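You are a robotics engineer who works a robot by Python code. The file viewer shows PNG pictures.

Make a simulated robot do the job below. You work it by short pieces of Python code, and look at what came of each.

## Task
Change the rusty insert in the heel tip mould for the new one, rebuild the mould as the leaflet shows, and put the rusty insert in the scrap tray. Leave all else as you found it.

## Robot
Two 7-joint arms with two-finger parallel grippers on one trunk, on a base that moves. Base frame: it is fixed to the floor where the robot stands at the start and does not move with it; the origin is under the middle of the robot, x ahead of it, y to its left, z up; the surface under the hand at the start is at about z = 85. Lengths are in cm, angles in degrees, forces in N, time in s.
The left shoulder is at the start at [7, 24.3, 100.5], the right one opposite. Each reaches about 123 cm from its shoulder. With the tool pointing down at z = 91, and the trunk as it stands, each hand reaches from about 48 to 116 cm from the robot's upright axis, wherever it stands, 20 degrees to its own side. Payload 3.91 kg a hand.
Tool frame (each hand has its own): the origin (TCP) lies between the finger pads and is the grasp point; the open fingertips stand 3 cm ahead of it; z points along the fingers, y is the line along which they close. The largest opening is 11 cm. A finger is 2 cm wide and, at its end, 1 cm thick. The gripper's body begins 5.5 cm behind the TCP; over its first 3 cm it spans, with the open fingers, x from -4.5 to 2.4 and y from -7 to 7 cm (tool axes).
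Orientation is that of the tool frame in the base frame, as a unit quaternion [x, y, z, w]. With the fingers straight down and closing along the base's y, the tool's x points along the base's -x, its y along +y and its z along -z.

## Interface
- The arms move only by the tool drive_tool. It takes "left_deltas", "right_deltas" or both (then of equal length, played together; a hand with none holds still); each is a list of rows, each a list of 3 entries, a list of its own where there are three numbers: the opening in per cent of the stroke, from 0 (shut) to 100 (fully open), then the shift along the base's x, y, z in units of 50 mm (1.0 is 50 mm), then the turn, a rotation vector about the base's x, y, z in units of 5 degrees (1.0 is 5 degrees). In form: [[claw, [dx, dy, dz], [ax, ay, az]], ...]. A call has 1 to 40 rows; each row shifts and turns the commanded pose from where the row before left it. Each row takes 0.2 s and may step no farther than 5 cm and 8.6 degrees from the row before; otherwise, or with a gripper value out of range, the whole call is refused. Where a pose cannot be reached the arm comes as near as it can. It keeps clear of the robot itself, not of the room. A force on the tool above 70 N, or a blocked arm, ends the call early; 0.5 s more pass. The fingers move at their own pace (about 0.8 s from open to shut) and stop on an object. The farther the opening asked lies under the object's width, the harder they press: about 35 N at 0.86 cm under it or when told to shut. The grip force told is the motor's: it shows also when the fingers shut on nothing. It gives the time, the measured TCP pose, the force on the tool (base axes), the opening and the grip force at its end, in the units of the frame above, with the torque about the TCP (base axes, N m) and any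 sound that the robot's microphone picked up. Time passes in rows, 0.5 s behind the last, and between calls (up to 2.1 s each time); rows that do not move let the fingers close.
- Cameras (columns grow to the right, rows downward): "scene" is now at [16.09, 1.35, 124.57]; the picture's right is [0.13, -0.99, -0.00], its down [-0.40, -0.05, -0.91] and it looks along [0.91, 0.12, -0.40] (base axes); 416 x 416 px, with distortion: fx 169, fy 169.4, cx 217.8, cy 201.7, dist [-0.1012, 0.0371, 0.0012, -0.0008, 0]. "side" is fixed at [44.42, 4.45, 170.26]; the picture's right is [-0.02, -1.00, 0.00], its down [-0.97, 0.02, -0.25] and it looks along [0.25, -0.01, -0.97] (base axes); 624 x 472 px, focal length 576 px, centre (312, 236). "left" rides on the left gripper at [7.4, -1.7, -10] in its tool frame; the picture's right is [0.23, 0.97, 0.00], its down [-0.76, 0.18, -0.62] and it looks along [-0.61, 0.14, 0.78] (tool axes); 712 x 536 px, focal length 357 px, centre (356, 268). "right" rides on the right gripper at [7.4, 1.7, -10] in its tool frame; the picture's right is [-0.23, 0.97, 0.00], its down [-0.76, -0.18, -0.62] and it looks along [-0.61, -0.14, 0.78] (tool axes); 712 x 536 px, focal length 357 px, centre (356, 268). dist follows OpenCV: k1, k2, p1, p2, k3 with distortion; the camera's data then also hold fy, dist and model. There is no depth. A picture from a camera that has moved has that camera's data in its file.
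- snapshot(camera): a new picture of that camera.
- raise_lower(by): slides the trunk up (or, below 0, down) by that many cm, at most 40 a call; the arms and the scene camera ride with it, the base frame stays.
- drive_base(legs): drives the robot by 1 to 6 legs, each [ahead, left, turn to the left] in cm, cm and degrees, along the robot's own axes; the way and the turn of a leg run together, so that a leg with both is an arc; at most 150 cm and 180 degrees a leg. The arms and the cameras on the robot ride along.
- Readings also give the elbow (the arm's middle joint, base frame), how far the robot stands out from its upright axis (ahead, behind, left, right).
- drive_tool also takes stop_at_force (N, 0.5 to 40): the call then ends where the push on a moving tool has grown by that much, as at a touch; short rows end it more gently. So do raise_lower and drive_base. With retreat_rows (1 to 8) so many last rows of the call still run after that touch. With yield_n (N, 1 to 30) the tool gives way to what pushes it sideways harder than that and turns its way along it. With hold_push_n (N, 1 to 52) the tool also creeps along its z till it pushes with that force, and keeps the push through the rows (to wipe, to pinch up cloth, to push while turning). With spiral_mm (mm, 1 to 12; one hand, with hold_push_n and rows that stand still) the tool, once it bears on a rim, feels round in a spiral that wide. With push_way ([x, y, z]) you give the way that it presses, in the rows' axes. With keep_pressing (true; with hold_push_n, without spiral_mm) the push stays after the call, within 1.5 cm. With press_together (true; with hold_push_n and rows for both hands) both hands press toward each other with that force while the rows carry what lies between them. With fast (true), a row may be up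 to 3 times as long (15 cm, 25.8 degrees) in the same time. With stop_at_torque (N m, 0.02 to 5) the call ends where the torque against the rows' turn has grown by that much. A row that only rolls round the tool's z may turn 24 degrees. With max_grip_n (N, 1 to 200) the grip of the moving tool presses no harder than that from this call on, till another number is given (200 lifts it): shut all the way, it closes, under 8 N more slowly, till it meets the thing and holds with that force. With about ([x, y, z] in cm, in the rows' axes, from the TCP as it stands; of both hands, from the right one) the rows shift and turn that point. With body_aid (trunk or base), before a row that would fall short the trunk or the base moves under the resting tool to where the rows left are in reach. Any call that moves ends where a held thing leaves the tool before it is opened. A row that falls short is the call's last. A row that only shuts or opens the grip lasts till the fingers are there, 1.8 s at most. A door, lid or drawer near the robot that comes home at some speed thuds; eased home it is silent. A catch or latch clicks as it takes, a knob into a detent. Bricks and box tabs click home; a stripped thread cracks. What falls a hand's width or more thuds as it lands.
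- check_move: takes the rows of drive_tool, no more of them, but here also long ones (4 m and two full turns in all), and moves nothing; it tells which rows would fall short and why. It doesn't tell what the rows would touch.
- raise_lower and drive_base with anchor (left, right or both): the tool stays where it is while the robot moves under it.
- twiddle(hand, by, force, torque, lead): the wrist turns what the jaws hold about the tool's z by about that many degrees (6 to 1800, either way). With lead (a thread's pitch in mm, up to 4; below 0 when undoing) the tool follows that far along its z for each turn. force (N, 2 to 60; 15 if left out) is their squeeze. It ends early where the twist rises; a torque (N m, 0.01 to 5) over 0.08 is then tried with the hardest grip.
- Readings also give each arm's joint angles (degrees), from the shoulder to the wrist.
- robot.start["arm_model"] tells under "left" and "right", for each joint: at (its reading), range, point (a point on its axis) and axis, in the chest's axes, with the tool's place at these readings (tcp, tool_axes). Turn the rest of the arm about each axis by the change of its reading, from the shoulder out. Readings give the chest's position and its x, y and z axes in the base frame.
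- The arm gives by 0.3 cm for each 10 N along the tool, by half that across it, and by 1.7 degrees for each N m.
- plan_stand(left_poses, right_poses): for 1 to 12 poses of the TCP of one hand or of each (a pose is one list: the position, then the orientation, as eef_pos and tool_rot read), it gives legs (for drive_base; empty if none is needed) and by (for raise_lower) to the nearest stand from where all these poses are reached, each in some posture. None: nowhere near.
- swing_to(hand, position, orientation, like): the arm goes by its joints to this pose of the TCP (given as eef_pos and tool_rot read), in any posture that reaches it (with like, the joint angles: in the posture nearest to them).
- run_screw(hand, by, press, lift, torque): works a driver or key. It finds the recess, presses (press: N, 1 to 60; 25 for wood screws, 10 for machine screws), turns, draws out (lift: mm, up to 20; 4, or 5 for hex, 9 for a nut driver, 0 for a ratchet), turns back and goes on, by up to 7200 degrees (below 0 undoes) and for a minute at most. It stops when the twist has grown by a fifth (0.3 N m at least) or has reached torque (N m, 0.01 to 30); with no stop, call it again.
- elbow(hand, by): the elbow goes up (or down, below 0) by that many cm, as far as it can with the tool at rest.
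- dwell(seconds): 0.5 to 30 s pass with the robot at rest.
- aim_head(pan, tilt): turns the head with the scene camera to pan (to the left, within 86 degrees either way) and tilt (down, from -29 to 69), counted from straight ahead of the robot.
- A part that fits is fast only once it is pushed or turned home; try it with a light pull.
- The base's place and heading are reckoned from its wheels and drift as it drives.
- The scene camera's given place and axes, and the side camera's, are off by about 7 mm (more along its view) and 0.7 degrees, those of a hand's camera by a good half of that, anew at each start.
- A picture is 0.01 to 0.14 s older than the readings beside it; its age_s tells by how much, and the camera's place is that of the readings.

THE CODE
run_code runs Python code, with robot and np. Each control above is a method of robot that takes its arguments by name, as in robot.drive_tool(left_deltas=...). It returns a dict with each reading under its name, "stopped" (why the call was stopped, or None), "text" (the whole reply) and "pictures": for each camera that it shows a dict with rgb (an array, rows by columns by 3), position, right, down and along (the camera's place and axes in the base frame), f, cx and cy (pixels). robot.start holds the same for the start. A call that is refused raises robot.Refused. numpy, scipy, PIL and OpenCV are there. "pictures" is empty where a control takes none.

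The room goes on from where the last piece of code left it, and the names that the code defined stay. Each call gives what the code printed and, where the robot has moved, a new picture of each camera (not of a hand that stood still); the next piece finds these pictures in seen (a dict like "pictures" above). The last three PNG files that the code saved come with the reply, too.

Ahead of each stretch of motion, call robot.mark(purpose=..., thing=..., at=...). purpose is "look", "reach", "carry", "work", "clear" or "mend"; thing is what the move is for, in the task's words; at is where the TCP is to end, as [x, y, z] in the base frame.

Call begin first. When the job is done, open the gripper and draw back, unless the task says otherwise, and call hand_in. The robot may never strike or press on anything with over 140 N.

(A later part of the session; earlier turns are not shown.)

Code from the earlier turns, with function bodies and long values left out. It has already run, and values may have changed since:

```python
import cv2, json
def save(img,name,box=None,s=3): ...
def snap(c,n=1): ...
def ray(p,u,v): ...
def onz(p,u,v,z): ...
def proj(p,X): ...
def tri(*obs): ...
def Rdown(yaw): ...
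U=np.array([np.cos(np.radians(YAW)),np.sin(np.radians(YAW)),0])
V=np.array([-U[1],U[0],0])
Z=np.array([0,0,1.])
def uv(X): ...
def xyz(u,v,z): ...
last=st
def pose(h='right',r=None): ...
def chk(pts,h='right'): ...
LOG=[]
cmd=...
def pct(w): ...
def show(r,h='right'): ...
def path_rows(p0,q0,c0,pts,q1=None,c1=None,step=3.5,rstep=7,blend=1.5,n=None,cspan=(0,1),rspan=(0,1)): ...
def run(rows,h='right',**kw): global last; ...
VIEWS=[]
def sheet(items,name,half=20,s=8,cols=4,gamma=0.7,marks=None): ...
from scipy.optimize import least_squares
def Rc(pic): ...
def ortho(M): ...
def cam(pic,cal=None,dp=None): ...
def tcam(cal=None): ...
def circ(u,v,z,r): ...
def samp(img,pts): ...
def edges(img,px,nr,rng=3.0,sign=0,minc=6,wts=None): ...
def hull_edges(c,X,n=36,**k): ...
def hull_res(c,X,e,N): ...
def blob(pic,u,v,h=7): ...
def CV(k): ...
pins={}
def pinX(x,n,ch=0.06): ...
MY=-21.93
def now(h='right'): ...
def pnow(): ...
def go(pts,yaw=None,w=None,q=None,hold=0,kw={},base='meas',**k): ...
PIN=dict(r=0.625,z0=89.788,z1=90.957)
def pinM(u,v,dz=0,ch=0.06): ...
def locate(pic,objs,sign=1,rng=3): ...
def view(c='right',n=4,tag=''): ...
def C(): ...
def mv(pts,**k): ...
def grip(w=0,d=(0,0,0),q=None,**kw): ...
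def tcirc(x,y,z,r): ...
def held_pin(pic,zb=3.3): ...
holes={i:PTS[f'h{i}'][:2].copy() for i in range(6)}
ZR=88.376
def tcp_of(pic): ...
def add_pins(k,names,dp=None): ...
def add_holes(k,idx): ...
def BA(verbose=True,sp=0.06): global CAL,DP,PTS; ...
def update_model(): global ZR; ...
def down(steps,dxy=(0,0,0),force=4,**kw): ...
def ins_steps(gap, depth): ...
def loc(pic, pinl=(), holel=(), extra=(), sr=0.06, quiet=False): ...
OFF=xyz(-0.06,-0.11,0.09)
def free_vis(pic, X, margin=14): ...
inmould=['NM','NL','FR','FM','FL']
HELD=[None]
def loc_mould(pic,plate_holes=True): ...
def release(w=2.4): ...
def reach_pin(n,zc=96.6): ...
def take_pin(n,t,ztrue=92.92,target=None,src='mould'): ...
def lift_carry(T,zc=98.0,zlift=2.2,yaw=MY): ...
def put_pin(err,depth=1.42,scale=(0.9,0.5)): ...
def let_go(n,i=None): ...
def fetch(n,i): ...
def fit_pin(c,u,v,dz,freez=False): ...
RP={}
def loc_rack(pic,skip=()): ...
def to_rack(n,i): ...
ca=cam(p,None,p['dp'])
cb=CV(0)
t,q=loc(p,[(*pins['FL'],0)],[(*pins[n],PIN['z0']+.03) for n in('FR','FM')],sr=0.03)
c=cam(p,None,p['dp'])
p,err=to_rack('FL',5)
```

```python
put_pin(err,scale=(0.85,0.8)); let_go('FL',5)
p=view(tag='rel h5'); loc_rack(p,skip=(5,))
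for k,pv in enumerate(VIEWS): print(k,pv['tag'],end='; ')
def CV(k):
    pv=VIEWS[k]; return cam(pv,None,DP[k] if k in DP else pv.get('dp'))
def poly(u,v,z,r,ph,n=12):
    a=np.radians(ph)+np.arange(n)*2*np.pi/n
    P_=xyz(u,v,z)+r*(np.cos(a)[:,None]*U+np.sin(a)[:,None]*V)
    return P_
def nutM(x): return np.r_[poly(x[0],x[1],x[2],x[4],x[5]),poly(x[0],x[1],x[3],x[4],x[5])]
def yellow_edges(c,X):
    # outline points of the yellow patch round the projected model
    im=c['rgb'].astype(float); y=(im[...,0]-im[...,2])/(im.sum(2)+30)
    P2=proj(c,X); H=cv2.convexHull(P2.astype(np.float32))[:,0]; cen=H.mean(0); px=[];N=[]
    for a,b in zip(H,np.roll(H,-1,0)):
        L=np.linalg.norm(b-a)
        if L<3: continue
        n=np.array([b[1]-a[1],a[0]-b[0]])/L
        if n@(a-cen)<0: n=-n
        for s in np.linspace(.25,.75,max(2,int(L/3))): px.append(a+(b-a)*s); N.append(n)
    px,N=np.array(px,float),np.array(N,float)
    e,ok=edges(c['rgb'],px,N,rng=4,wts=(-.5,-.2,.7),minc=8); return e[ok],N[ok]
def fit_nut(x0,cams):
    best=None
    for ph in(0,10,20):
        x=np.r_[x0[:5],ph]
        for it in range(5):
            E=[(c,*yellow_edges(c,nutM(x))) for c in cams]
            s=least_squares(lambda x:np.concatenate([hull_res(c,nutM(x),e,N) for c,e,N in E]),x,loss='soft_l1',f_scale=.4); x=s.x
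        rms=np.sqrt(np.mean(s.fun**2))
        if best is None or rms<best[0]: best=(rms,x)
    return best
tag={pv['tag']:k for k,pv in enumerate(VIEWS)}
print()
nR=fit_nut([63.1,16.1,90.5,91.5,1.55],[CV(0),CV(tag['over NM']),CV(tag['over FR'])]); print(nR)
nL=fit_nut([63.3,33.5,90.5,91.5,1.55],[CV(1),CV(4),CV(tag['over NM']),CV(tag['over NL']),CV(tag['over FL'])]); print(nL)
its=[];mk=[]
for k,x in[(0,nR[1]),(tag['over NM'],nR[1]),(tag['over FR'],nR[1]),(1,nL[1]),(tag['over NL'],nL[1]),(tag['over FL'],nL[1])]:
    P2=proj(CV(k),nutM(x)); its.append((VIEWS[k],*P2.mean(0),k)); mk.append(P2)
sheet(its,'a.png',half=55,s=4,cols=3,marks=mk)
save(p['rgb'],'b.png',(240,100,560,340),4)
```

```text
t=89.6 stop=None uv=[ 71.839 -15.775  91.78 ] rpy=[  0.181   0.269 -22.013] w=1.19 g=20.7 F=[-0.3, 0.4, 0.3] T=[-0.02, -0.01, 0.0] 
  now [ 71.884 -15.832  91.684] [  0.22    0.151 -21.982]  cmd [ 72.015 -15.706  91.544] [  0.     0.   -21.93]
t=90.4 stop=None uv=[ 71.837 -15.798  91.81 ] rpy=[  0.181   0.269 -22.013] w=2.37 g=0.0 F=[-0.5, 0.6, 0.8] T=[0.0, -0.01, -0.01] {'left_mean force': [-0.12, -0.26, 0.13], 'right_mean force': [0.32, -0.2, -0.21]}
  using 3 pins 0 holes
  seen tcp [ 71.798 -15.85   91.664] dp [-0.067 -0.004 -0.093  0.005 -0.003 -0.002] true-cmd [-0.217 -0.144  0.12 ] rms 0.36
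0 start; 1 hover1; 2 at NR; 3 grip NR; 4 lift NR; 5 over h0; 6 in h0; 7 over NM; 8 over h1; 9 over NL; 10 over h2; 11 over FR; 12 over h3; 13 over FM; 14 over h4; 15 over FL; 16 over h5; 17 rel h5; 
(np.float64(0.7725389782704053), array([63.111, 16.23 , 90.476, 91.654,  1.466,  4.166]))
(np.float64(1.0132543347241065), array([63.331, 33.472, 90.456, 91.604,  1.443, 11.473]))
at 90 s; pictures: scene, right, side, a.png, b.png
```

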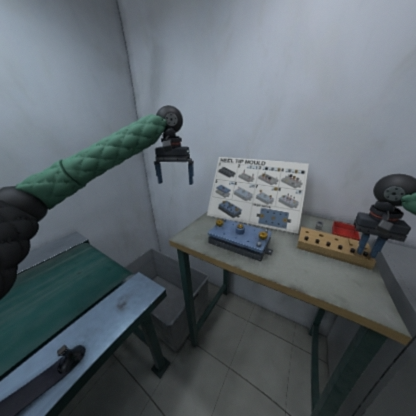

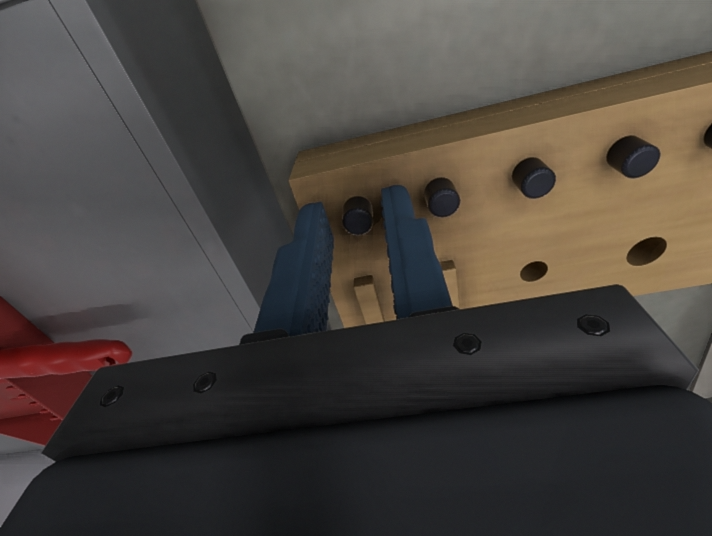

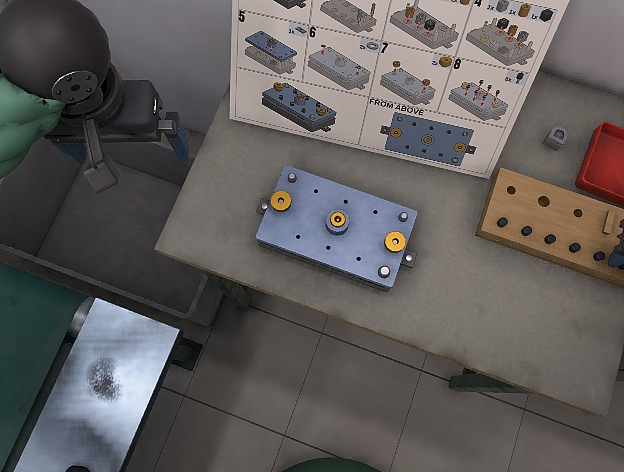

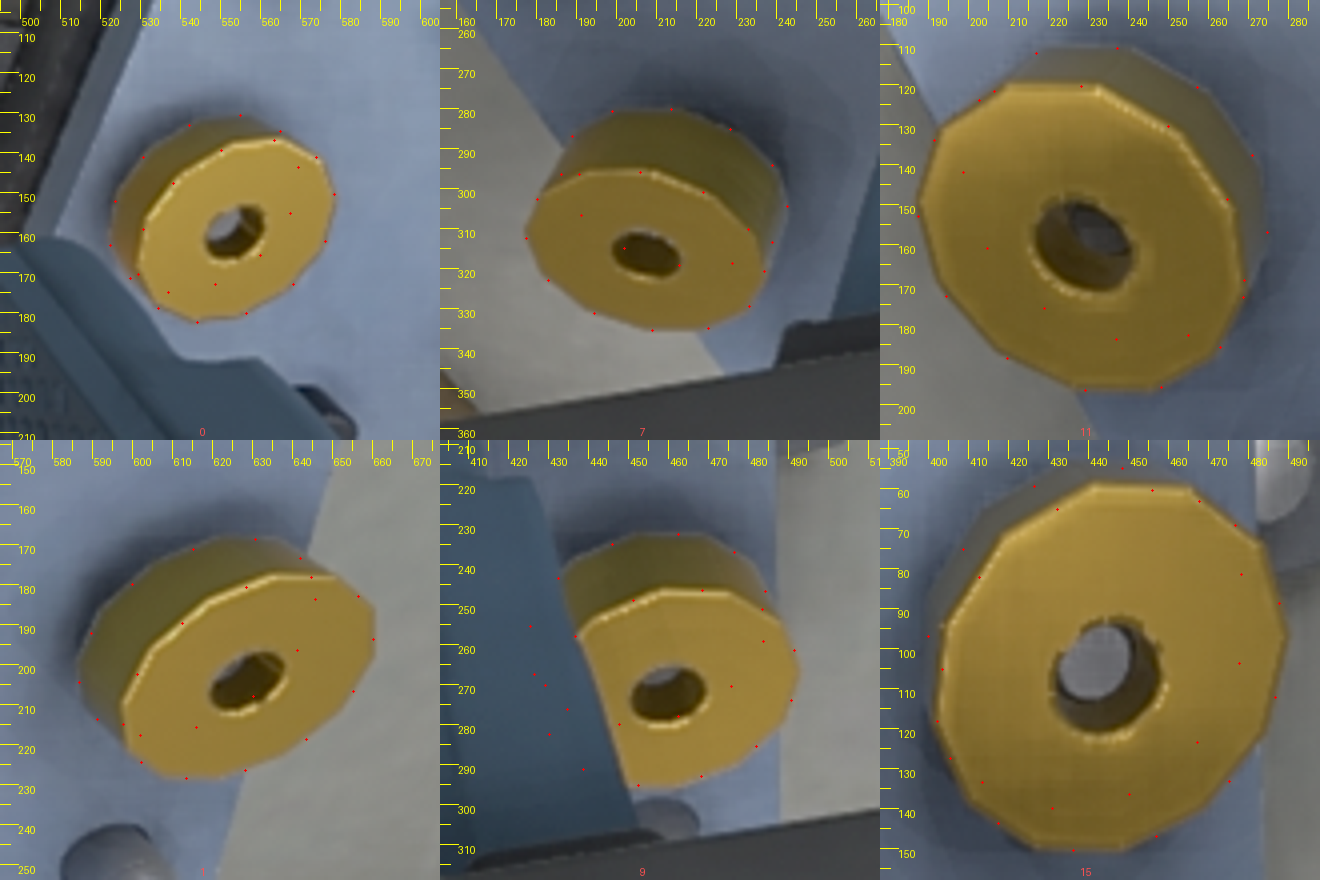

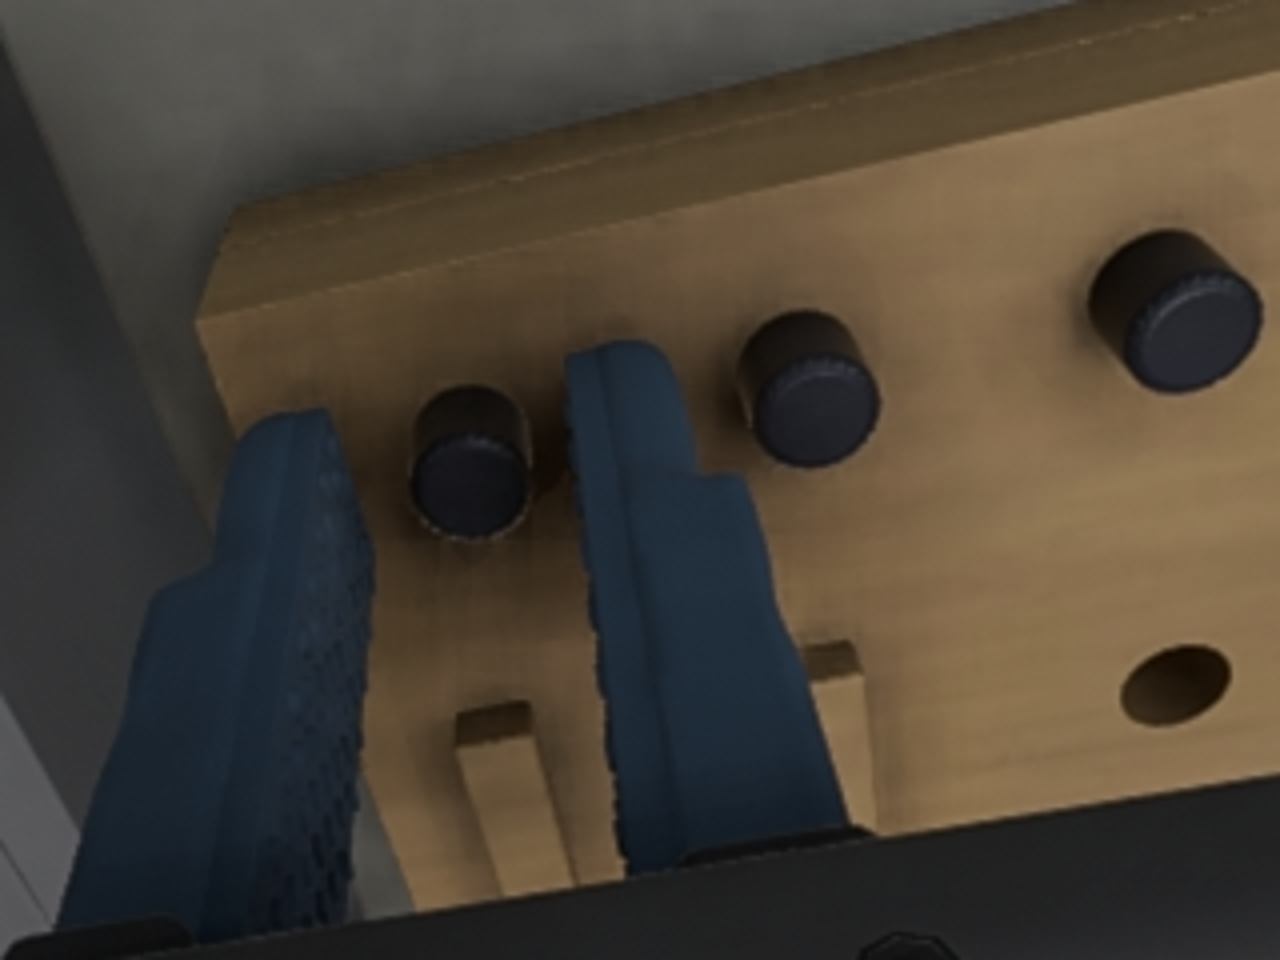

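```python
c=cam(p,None,p['dp']); RP[5]=fit_pin(c,*holes[5],ZR-PIN['z0']-.03); print(RP[5][:2]-holes[5])
ZP=89.65
NUT={'R':np.array([63.10,16.22]),'L':np.array([63.30,33.46])}
def loc_plate(pic,names=None):
    names=[n for n in pins if n not in inmould and n!=HELD[0] and free_vis(pic,xyz(*pins[n],ZP),15)] if names is None else names
    c=cam(pic)
    pl=[(*pins[n],0) for n in inmould if free_vis(pic,xyz(*pins[n],90.2))]
    print('  using holes',names,len(pl),'pins'); return loc(pic,pl,[(*pins[n],ZP) for n in names],sr=0.03)
_blob=blob
def blob(pic,u,v,h=7):
    if h==9:
        h=int(min(12,u-1,v-1,711-u)) if v<130 else 9
        px=_blob(pic,u,v,h)
        h=int(min(h,px[0]-1,px[1]-1,711-px[0])); return _blob(pic,*px,h)
    return _blob(pic,u,v,h)
T=xyz(*NUT['R'],93.7)-OFF
robot.mark(purpose='reach',thing='right nut of the mould',at=list(T))
c=C(); r=mv([[c[0],c[1],97],[T[0],T[1],97],T+Z*1.3],blend=2.2,yaw=MY,w=4.2,cspan=(0.25,1))
p=view(tag='over nutR'); t,q=loc_plate(p)
save(p['rgb'],'a.png',(200,30,660,330),3)
```

```text
[-0.033  0.013]
t=94.7 stop=None uv=[63.031 16.238 95.14 ] rpy=[ -0.225  -0.044 -21.901] w=4.18 g=0.0 F=[0.5, 0.2, -0.9] T=[0.01, 0.04, 0.0] 
  now [63.164 16.166 95.105] [ -0.161  -0.081 -22.062]  cmd [63.16 16.33 94.91] [  0.     0.   -21.93]
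  using holes ['NR', 'NM', 'NL', 'FL', 'FM'] 0 pins
  seen tcp [62.986 16.198 95.117] dp [-0.105  0.036 -0.006 -0.003 -0.005  0.031] true-cmd [-0.174 -0.132  0.207] rms 0.59
at 95 s; pictures: scene, right, side, a.png
```

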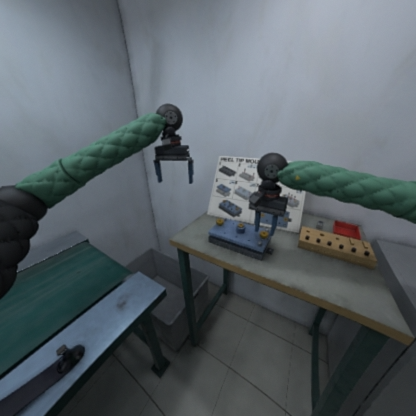

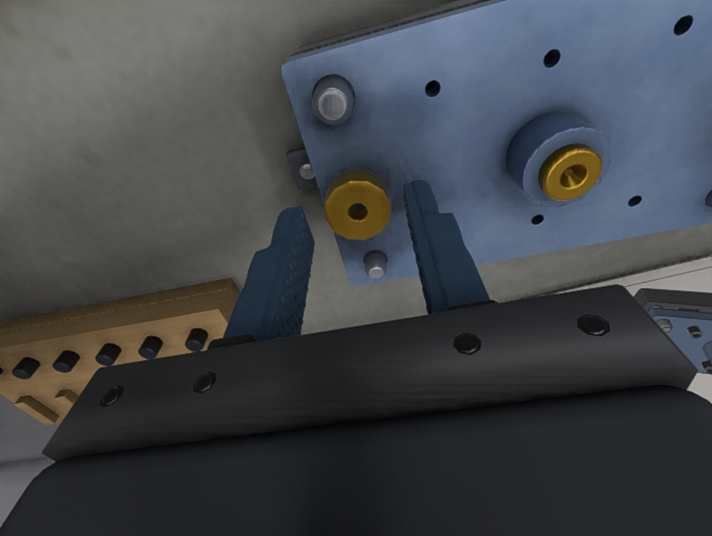

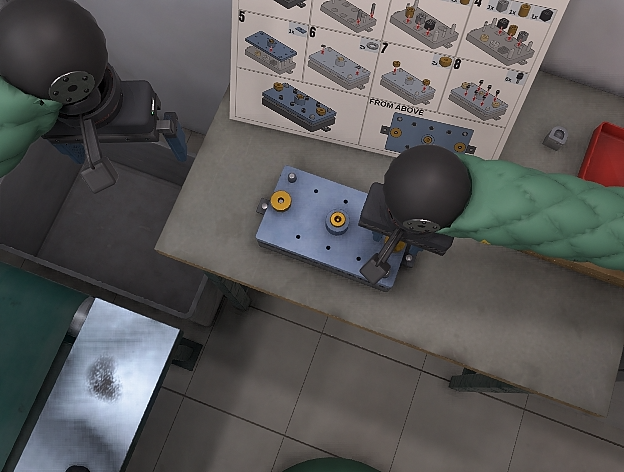

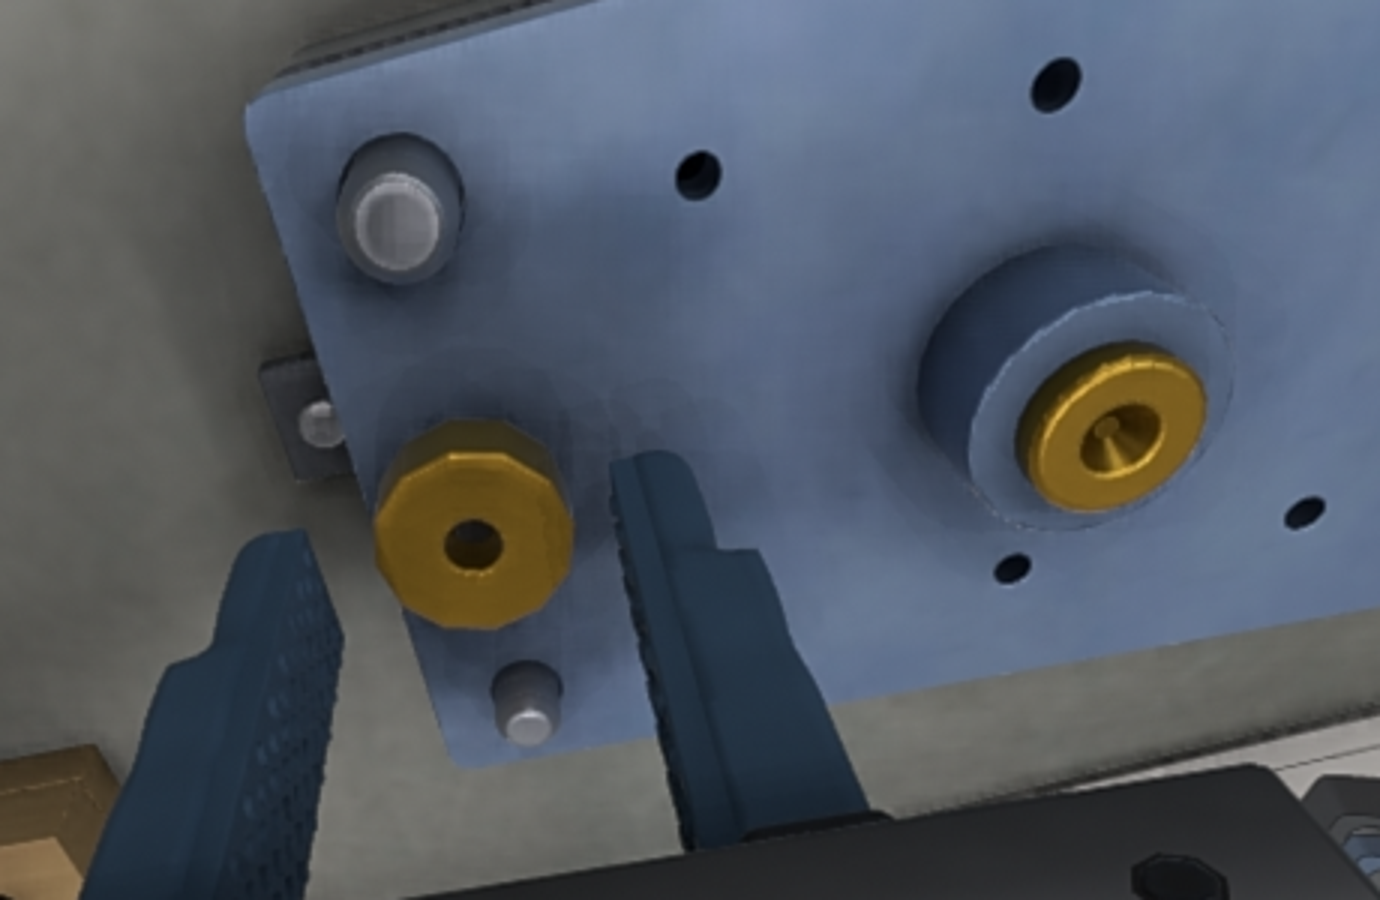

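```python
c=cam(p,None,p['dp'])
vs=np.array([(449,452),(503,452),(548,478),(573,522),(570,571),(541,610),(495,630),(446,626),(403,599),(377,555),(380,512),(407,473)])/3+[200,30]
W=np.array([uv(onz(c,*v,91.62)) for v in vs]); cen=W.mean(0); d=W-cen
print(cen,np.hypot(d[:,0],d[:,1]),np.degrees(np.arctan2(d[:,1],d[:,0]))%30)
k=len(VIEWS)-1
X,e=tri((c,357.7,211.8),(CV(0),553.6,160.2),(CV(7),206.7,316.6),(CV(11),228.8,160.2)); print(uv(X),e)
X,e=tri((CV(1),628.8,204.6),(CV(9),459.2,269.3),(CV(15),443.7,106.2),(CV(7),565.2,252)); print(uv(X),e)
X,e=tri((c,573.7,176.2),(CV(0),686.9,185.3),(CV(1),461,244.6),(CV(11),473.5,107.7),(CV(15),205,173.5)); print('sprue',uv(X),e)
```

```text
[63.084 16.25  91.62 ] [1.471 1.48  1.464 1.47  1.513 1.56  1.577 1.532 1.461 1.46  1.453 1.464] [ 0.053  0.612  0.971 29.391 27.482 27.232 27.909 29.364 27.79  24.094 25.767 26.577]
[63.08  16.218 91.66 ] [0.02  0.013 0.024 0.024]
[63.221 33.43  91.654] [0.058 0.094 0.018 0.045]
sprue [63.18  24.835 92.454] [0.009 0.016 0.019 0.024 0.003]
at 95 s; pictures: none, as the robot has not moved
```

```python
NUT['R']=np.array([63.08,16.22]); NUT['L']=np.array([63.27,33.45])
off=0.7*(t-C())+0.3*OFF
T=xyz(*NUT['R'],93.72)-off
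r=mv([T],yaw=-37.9,step=1.0)
p=view(tag='at nutR'); t,q=loc_plate(p); vn0=p
d=xyz(*NUT['R'],93.72)-t; print('corr',uv(d))
robot.mark(purpose='work',thing='undo the right nut',at=list(C()))
r=grip(0,d=d if np.linalg.norm(d)>0.05 else (0,0,0),max_grip_n=200)
def tw(**k):
    global last
    r=robot.twiddle(hand='right',**k); last=r; LOG.append(r); show(r)
    print([l for l in r['text'].split('\n') if not any(l.startswith(s) for s in('left_','right_eef','right_tool','right_w','right_ft','right_grip','right_elbow','trunk','robot x','stands','chest','head','time'))])
    t,q=now(); t=0.5*(t+pose()[0]); cmd['right'][0]=t-OFF; cmd['right'][1]=q; cmd['right'][2]=pct(r['right_width']) if r['right_grip_force']<3 else 0
    pnow(); return r
r=tw(by=-360,force=25,torque=1.5,lead=-1.25)
p=view(tag='nutR 1 turn'); save(p['rgb'],'a.png',(200,30,660,330),3)
```

```text
t=95.9 stop=None uv=[63.166 16.248 93.65 ] rpy=[  0.      0.    -38.283] w=4.18 g=0.0 F=[-1.2, -0.2, 0.0] T=[-0.05, 0.01, -0.04] 
  now [63.073 16.178 93.62 ] [  0.064  -0.088 -38.333]  cmd [63.22  16.346 93.548] [  0.    0.  -37.9]
  using holes ['NR', 'FL', 'FM'] 0 pins
  seen tcp [63.086 16.29  93.611] dp [-0.003  0.083 -0.024 -0.004  0.004  0.22 ] true-cmd [-0.133 -0.056  0.063] rms 2.17
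corr [-0.006 -0.07   0.109]
t=96.9 stop=None uv=[63.211 16.19  93.87 ] rpy=[ -0.146   0.071 -38.175] w=2.79 g=35.1 F=[2.9, 1.7, 0.5] T=[0.02, -0.06, -0.03] 
t=127.8 stop=None uv=[63.013 16.285 93.92 ] rpy=[ -0.037   0.108 -38.175] w=4.33 g=0.0 F=[0.6, 0.3, -0.4] T=[-0.02, -0.02, 0.02] {'left_mean force': [0.01, -0.46, 0.03], 'right_mean force': [-0.25, 0.39, 0.05]}
['right_mean force: [-0.25, 0.39, 0.05]', 'right_joint angles: [89.1, 38.3, -73.9, 117.7, -83.7, 103.9, -61.7]', 'fingers rolled: -360.0', 'strokes: 4']
  now [63.227 16.118 93.903] [ -0.081   0.075 -38.337]  cmd [63.18  16.311 93.821] [ -0.081   0.075 -38.337]
at 128 s; pictures: scene, right, side, a.png
```

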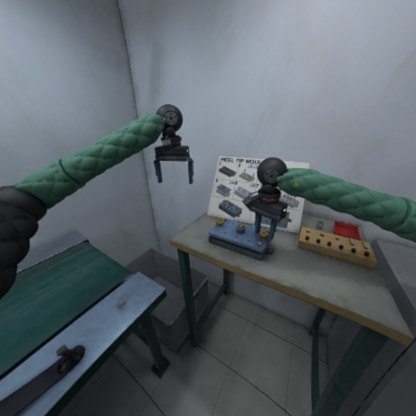

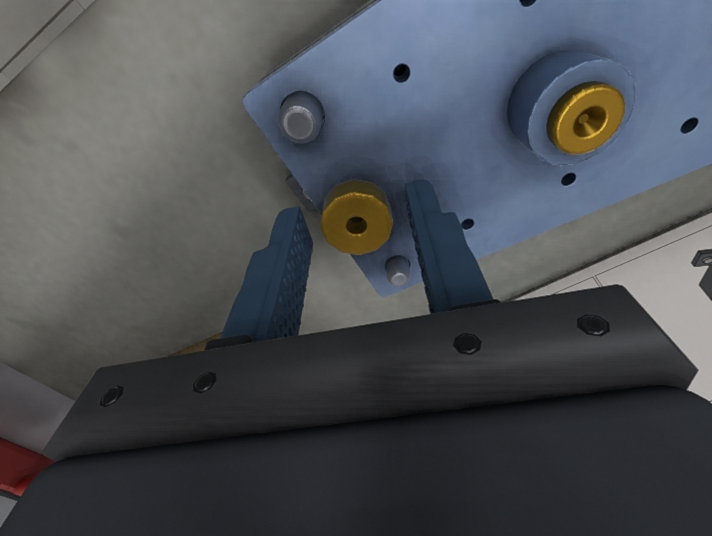

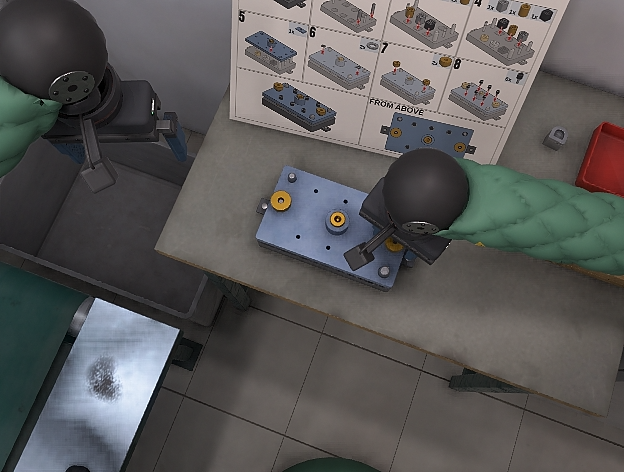

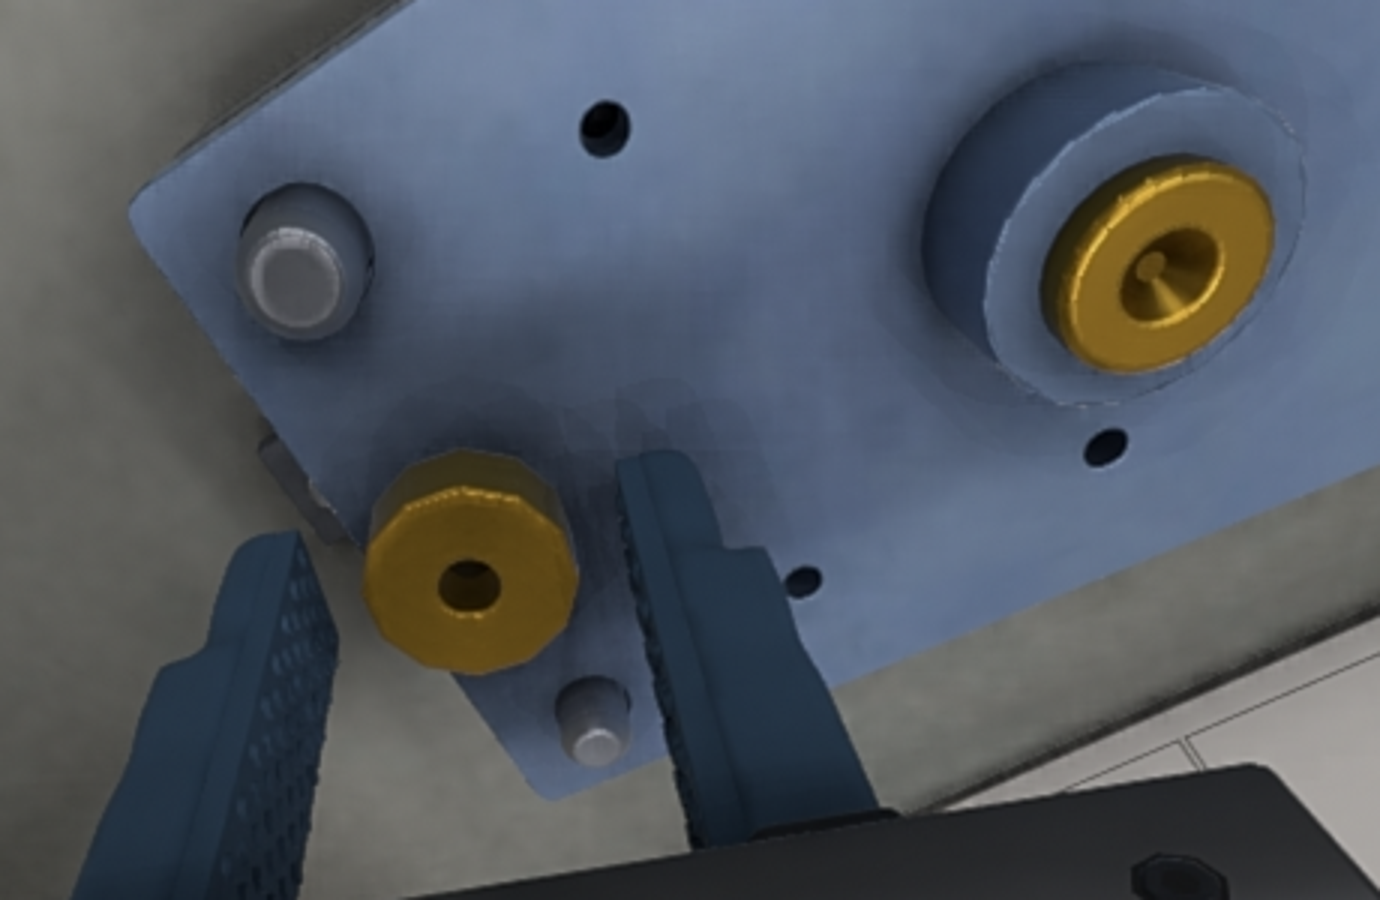

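```python
def fit_circ(c,u,v,z,r,free='uvr',rng=2.5,sign=1,n=36,minc=5,mask=None,wts=None):
    x=np.array([u,v,z,r],float); idx=['uvzr'.index(k) for k in free]
    def M(y): w=x.copy(); w[idx]=y; return circ(*w)
    y=x[idx]
    for it in range(4):
        e,N=hull_edges(c,M(y),n=n,sign=sign,rng=rng,minc=minc,wts=wts)
        if mask is not None: k=mask(e,N); e,N=e[k],N[k]
        s=least_squares(lambda y:hull_res(c,M(y),e,N),y,loss='soft_l1',f_scale=.3); y=s.x
    x[idx]=y; return x,np.sqrt(np.mean(s.fun**2)),len(e)
def loc_plate(pic,names=None,quiet=False):
    names=[n for n in pins if n not in inmould and n!=HELD[0] and free_vis(pic,xyz(*pins[n],ZP),15)] if names is None else names
    pl=[(*pins[n],0) for n in inmould if free_vis(pic,xyz(*pins[n],90.2))]
    if not quiet: print('  using holes',names,len(pl),'pins')
    return loc(pic,pl,extra=[circ(*pins[n],ZP,RH) for n in names],sr=0.03,quiet=quiet)
RH=0.3
for k in (15,18,19,20):
    pv=VIEWS[k]; c=cam(pv,None,pv.get('dp'))
    print(k,pv['tag'])
    for n in pins:
        if free_vis(pv,xyz(*pins[n],ZP),14) and not(k==15 and n=='FL'):
            x,rms,m=fit_circ(c,*pins[n],ZP,.3,rng=3); print('  ',n,x[:2]-pins[n],round(x[3],3),round(rms,2),m)
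for k in(18,19,20):
    pv=VIEWS[k]; loc_plate(pv); c=cam(pv,None,pv['dp'])
    print(fit_circ(c,*NUT['R'],91.66 if k<20 else 91.85,.41,free='zvr',rng=3))
```

```text
15 over FL
   NR [-0.004 -0.023] 0.306 0.16 36
   NM [-0.012 -0.018] 0.309 0.12 36
   FR [0.009 0.001] 0.295 0.07 36
   FM [ 0.01  -0.001] 0.295 0.19 36
18 over nutR
   NR [0.01  0.005] 0.305 0.08 36
   NM [ 0.004 -0.001] 0.306 0.14 36
   NL [0.005 0.005] 0.305 0.19 36
   FL [ 0.012 -0.008] 0.295 0.12 36
   FM [ 0.01  -0.003] 0.293 0.09 36
19 at nutR
   NR [ 0.004 -0.   ] 0.31 0.08 36
   FL [ 0.014 -0.001] 0.303 0.16 36
   FM [ 0.009 -0.007] 0.296 0.13 36
20 nutR 1 turn
   NR [ 0.032 -0.009] 0.308 0.09 36
   FL [ 0.014 -0.043] 0.302 0.17 36
   FM [ 0.025 -0.027] 0.297 0.14 36
  using holes ['NR', 'NM', 'NL', 'FL', 'FM'] 0 pins
  seen tcp [62.983 16.2   95.109] dp [-0.107  0.04  -0.014  0.002 -0.016  0.047] true-cmd [-0.177 -0.13   0.199] rms 0.44
(array([63.08 , 16.241, 91.7  ,  0.424]), np.float64(0.1266722343182596), 36)
  using holes ['NR', 'FL', 'FM'] 0 pins
  seen tcp [63.085 16.295 93.603] dp [-0.003  0.089 -0.032 -0.003 -0.     0.236] true-cmd [-0.135 -0.051  0.055] rms 0.86
(array([63.08 , 16.236, 91.689,  0.425]), np.float64(0.1924107997132662), 36)
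  using holes ['NR', 'FL', 'FM'] 0 pins
  seen tcp [63.08  16.214 93.948] dp [-0.032  0.026  0.037  0.009 -0.004  0.027] true-cmd [-0.1   -0.097  0.127] rms 0.45
(array([63.08 , 16.219, 91.817,  0.424]), np.float64(0.15033251691164118), 36)
at 128 s; pictures: none, as the robot has not moved
```

```python
r=tw(by=-1800,force=15,torque=0.5,lead=-1.25)
p=view(tag='nutR more'); save(p['rgb'],'a.png',(200,30,660,330),3)
```

```text
t=198.1 stop=None uv=[63.051 16.214 94.37 ] rpy=[ 0.195  0.669 51.44 ] w=4.2 g=0.0 F=[-0.3, -0.4, 0.3] T=[0.01, 0.03, 0.02] {'left_mean force': [-0.15, 0.11, 0.11], 'right_mean force': [-0.57, 0.19, 0.34]}
['right_mean force: [-0.57, 0.19, 0.34]', 'right_joint angles: [81.1, 35.5, -64.0, 117.4, -87.1, 112.2, -150.8]', 'fingers rolled: -990.0', 'strokes: 7']
  now [63.103 16.241 94.221] [-0.014  0.694 51.519]  cmd [63.137 16.337 94.206] [-0.014  0.694 51.519]
at 198 s; pictures: scene, right, side, a.png
```

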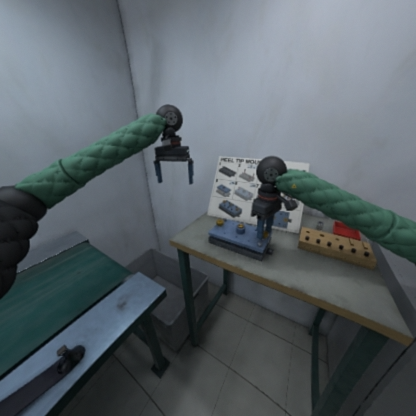

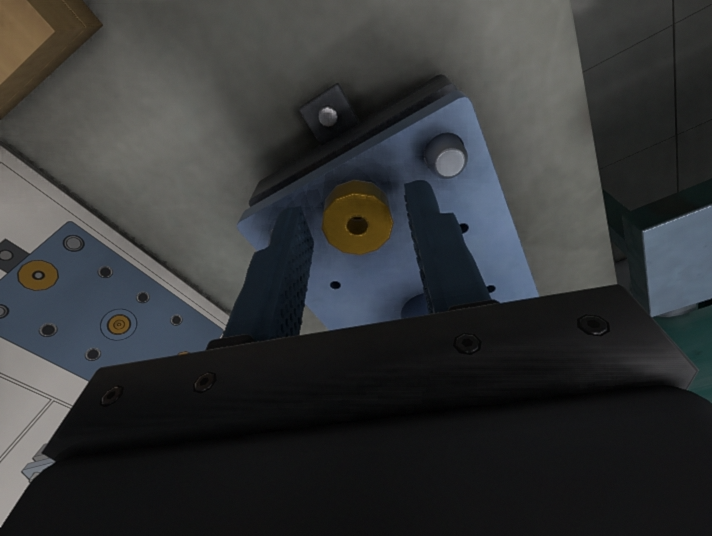

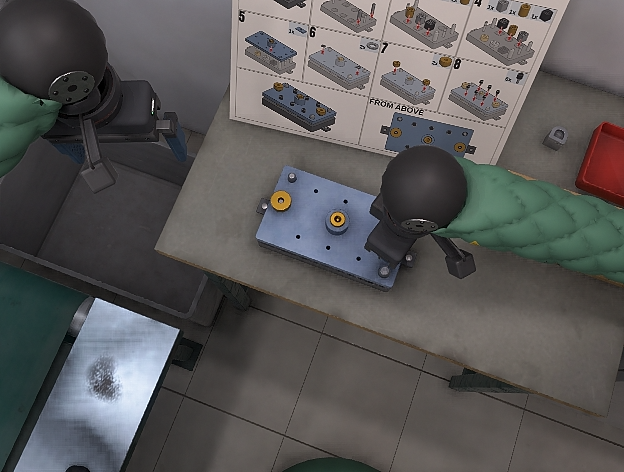

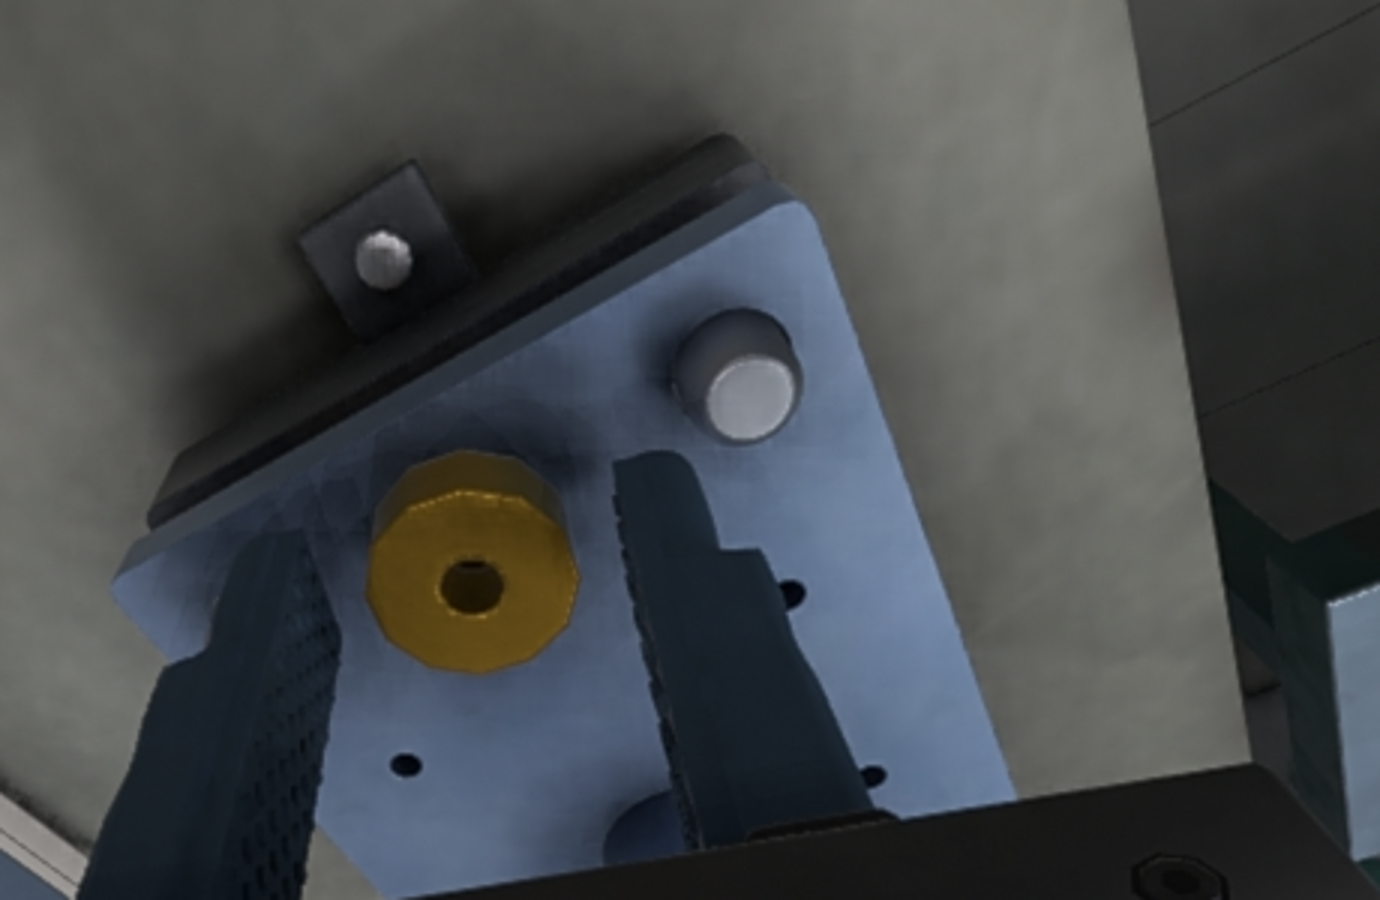

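```python
print(r['text'])
r=tw(by=-1800,force=15,torque=0.5,lead=-1.25)
p=view(tag='nutR more2'); save(p['rgb'],'a.png',(200,30,660,330),3)
```

```text
time_s: 198.1
left_eef_pos: [72.25, 25.18, 109.03]
left_tool_rot: [0.001, 1.0, 0.001, -0.002]
left_wrist_force: [0.6, -0.2, 0.0]
left_mean force: [-0.15, 0.11, 0.11]
left_ft_torque: [-0.01, 0.03, 0.0]
left_width: 11.01
left_grip_force: 0.0
left_joint angles: [96.6, 47.7, -67.4, 104.0, 101.4, -115.1, 59.7]
left_elbow: [45.55, 61.67, 106.83]
right_eef_pos: [64.62, -7.91, 94.37]
right_tool_rot: [-0.434, 0.901, -0.001, -0.006]
right_wrist_force: [-0.3, -0.4, 0.3]
right_mean force: [-0.57, 0.19, 0.34]
right_ft_torque: [0.01, 0.03, 0.02]
right_width: 4.2
right_grip_force: 0.0
right_joint angles: [81.1, 35.5, -64.0, 117.4, -87.1, 112.2, -150.8]
right_elbow: [52.75, -52.98, 95.42]
trunk travel left (down, up): [-45.8, 48.2]
robot x, y, heading: [-0.05, 0.1, -0.2]
stands out: [78.8, 27.0, 71.5, 62.0]
chest position: [1.03, 0.04, 100.79]
chest axes: [[1.0, 0.0, -0.0099], [0.0, 1.0, -0.001], [0.0099, 0.001, 1.0]]
head pan, tilt: [7.6, 23.3]
fingers rolled: -990.0
strokes: 7
t=268.4 stop=None uv=[63.14  16.259 94.64 ] rpy=[ 0.144  0.567 51.08 ] w=4.2 g=0.1 F=[0.2, -1.2, 0.6] T=[-0.03, -0.01, 0.01] {'left_mean force': [-0.38, 0.07, 0.09], 'right_mean force': [-0.02, 0.22, 0.24]}
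['right_mean force: [-0.02, 0.22, 0.24]', 'right_joint angles: [84.7, 36.6, -67.8, 117.2, -85.2, 109.2, -150.6]', 'fingers rolled: -900.0', 'strokes: 6']
  now [63.159 16.248 94.59 ] [ 0.06   0.534 51.182]  cmd [63.21  16.364 94.525] [ 0.06   0.534 51.182]
at 268 s; pictures: scene, side, a.png
```

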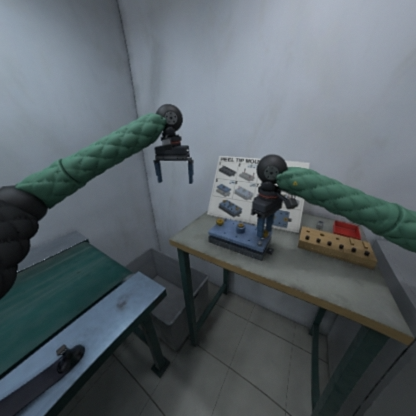

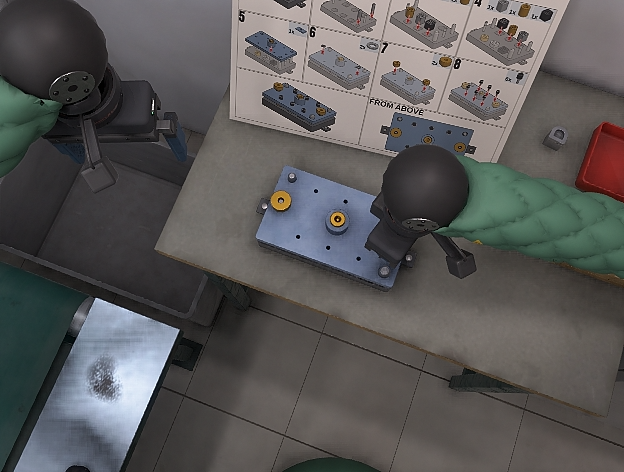

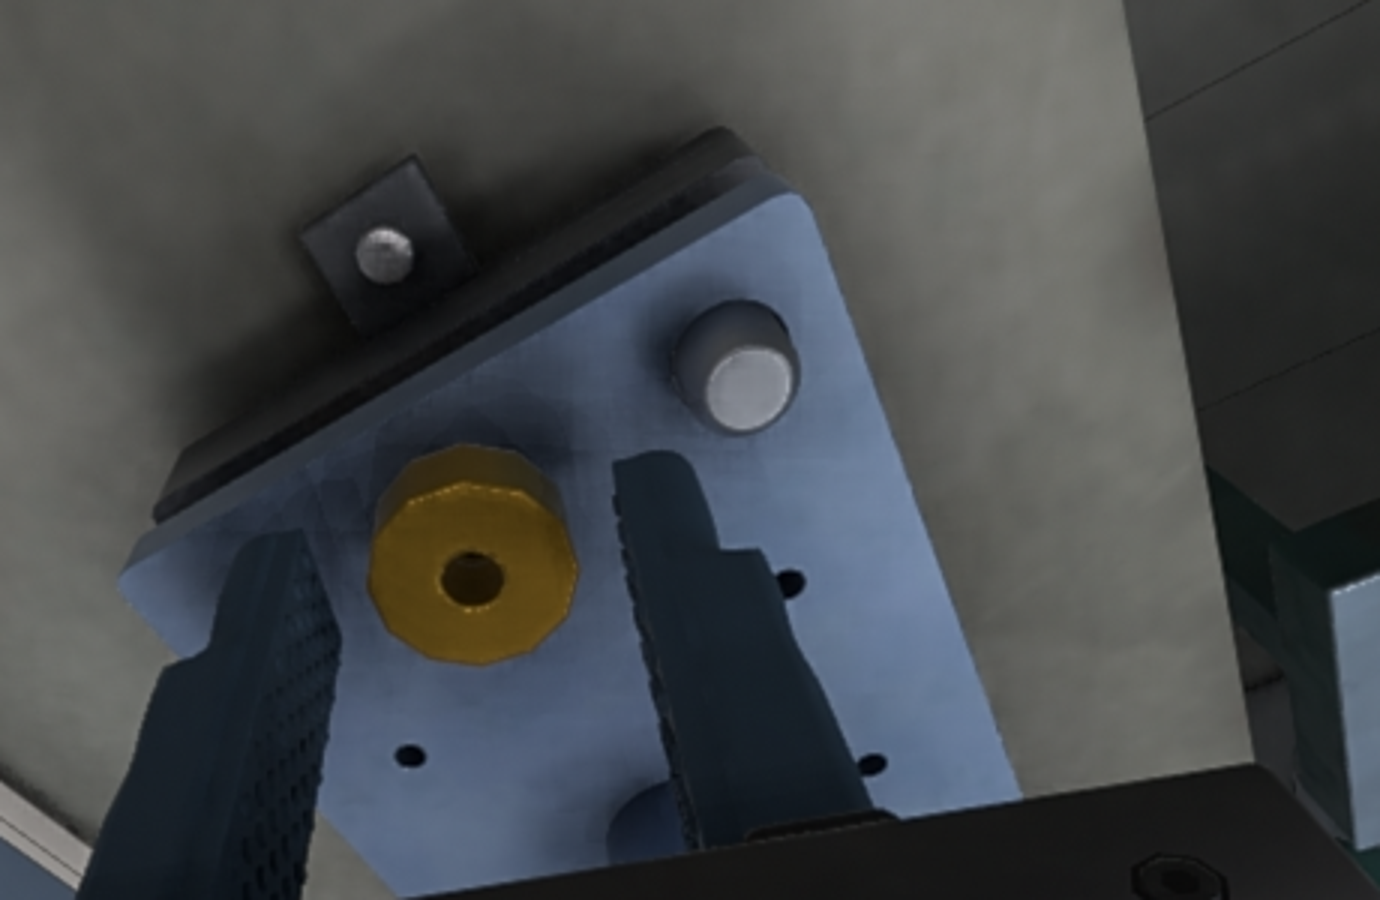

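```python
# landmarks: dowel tops
for k in(18,20):
    c=cam(VIEWS[k],None,VIEWS[k]['dp']); print(fit_circ(c,58.75,16.28,90.76,.55,sign=-1,rng=3))
DOW={'B':fit_circ(cam(VIEWS[18],None,VIEWS[18]['dp']),58.75,16.28,90.76,.55,sign=-1,rng=3)[0]}
for k in(21,22):
    pv=VIEWS[k]
    t,q=loc(pv,extra=[circ(*pins['FR'],ZP,RH)],sr=0.03)
    c=cam(pv,None,pv['dp']); print(k,fit_circ(c,*DOW['B'],sign=-1,rng=3,free='uv'))
    dp=pv['dp']
    for it in range(3):
        c=cam(pv,None,dp); E=[(X,*hull_edges(c,X,sign=s_,rng=2.5)) for X,s_ in[(circ(*pins['FR'],ZP,RH),1),(circ(*DOW['B']),-1)]]
        dp=least_squares(lambda d:np.concatenate([hull_res(cam(pv,None,d),X,e,N)/.5 for X,e,N in E]+[d[:3]/.1,d[3:]/.03]),dp,loss='soft_l1').x
    pv['dp']=dp; c=cam(pv,None,dp); print(' tcp',uv(tcp_of(pv)[0]+dp[:3]))
    px={21:(357.3,226),22:(357.5,223.4)}[k]
    for z in(91.9,92.1,92.3,92.5): print('  ',z,uv(onz(c,*px,z)))
```

```text
(array([58.796, 16.291, 90.76 ,  0.553]), np.float64(0.8677313862930526), 36)
(array([58.76 , 16.282, 90.76 ,  0.576]), np.float64(0.8714628249079966), 36)
  seen tcp [63.078 16.163 94.37 ] dp [-0.022 -0.06   0.074  0.    -0.001 -0.   ] true-cmd [-0.059 -0.174  0.164] rms 0.51
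21 (array([58.729, 16.295, 90.76 ,  0.553]), np.float64(0.6017576732062097), 36)
 tcp [63.139 16.231 94.245]
   91.9 [63.168 16.348 91.9  ]
   92.1 [63.108 16.244 92.1  ]
   92.3 [63.048 16.141 92.3  ]
   92.5 [62.987 16.037 92.5  ]
  seen tcp [63.106 16.12  94.642] dp [-0.09  -0.108  0.028 -0.    -0.001 -0.   ] true-cmd [-0.104 -0.243  0.118] rms 0.6
22 (array([58.715, 16.277, 90.76 ,  0.553]), np.float64(0.6845441788589051), 36)
 tcp [63.183 16.221 94.478]
   91.9 [63.211 16.36  91.9  ]
   92.1 [63.151 16.258 92.1  ]
   92.3 [63.091 16.156 92.3  ]
   92.5 [63.031 16.054 92.5  ]
at 268 s; pictures: none, as the robot has not moved
```

```python
def track(pa,pb,pts,win=15):
    ga=cv2.cvtColor(pa['rgb'],cv2.COLOR_RGB2GRAY); gb=cv2.cvtColor(pb['rgb'],cv2.COLOR_RGB2GRAY)
    a=(np.array(pts,np.float32)-.5).reshape(-1,1,2)
    b,s,e=cv2.calcOpticalFlowPyrLK(ga,gb,a,None,winSize=(win,win),maxLevel=1,criteria=(3,50,1e-3))
    return b[:,0]+.5
pa,pb=VIEWS[21],VIEWS[22]; ca=cam(pa,None,pa['dp'])
pts=[(335.3,285,ZP),(450,163,90.76),(328,116.5,85.6),(338,84,85.4),(300,110,85.4),(468,98,ZP),(238,223,ZP),(441,75,85),(38,275,None)]
pts=[q_ for q_ in pts if q_[2]]
b=track(pa,pb,[q_[:2] for q_ in pts],21); X=np.array([onz(ca,*q_) for q_ in pts])
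s=least_squares(lambda d:np.r_[((proj(cam(pb,None,d),X)-b)/.2).ravel(),d[3:]/.04],pb['dp'],loss='soft_l1'); print(s.x,s.fun*.2)
cb=cam(pb,None,s.x); print('tcp',uv(tcp_of(pb)[0]+s.x[:3]))
na=np.array([(357.3,226),(354,193),(357,254),(393,223),(322,226)]); nb=track(pa,pb,na,17); print(nb-na)
for z in(92.15,92.25,92.35,92.45): print(z,uv(onz(cb,*nb[0],z)))
print(uv(onz(ca,*na[0],92.15)))
sheet([(pa,357,218,21),(pb,357,218,22)],'a.png',half=45,s=7,gamma=.5)
```

```text
[ 0.022 -0.045 -0.157 -0.003 -0.002  0.002] [-0.02   0.196 -0.099  0.338  0.074 -0.034 -0.014  0.004 -0.336  0.077  0.247 -0.179  0.458 -0.508 -0.2   -0.02  -0.014 -0.012  0.01 ]
tcp [63.186 16.22  94.458]
[[ 0.037 -2.468]
 [ 1.269 -2.317]
 [ 2.461 -3.176]
 [-0.749  0.943]
 [ 0.516 -2.855]]
92.15 [63.142 16.223 92.15 ]
92.25 [63.112 16.172 92.25 ]
92.35 [63.082 16.12  92.35 ]
92.45 [63.053 16.069 92.45 ]
[63.093 16.218 92.15 ]
at 268 s; pictures: a.png
```

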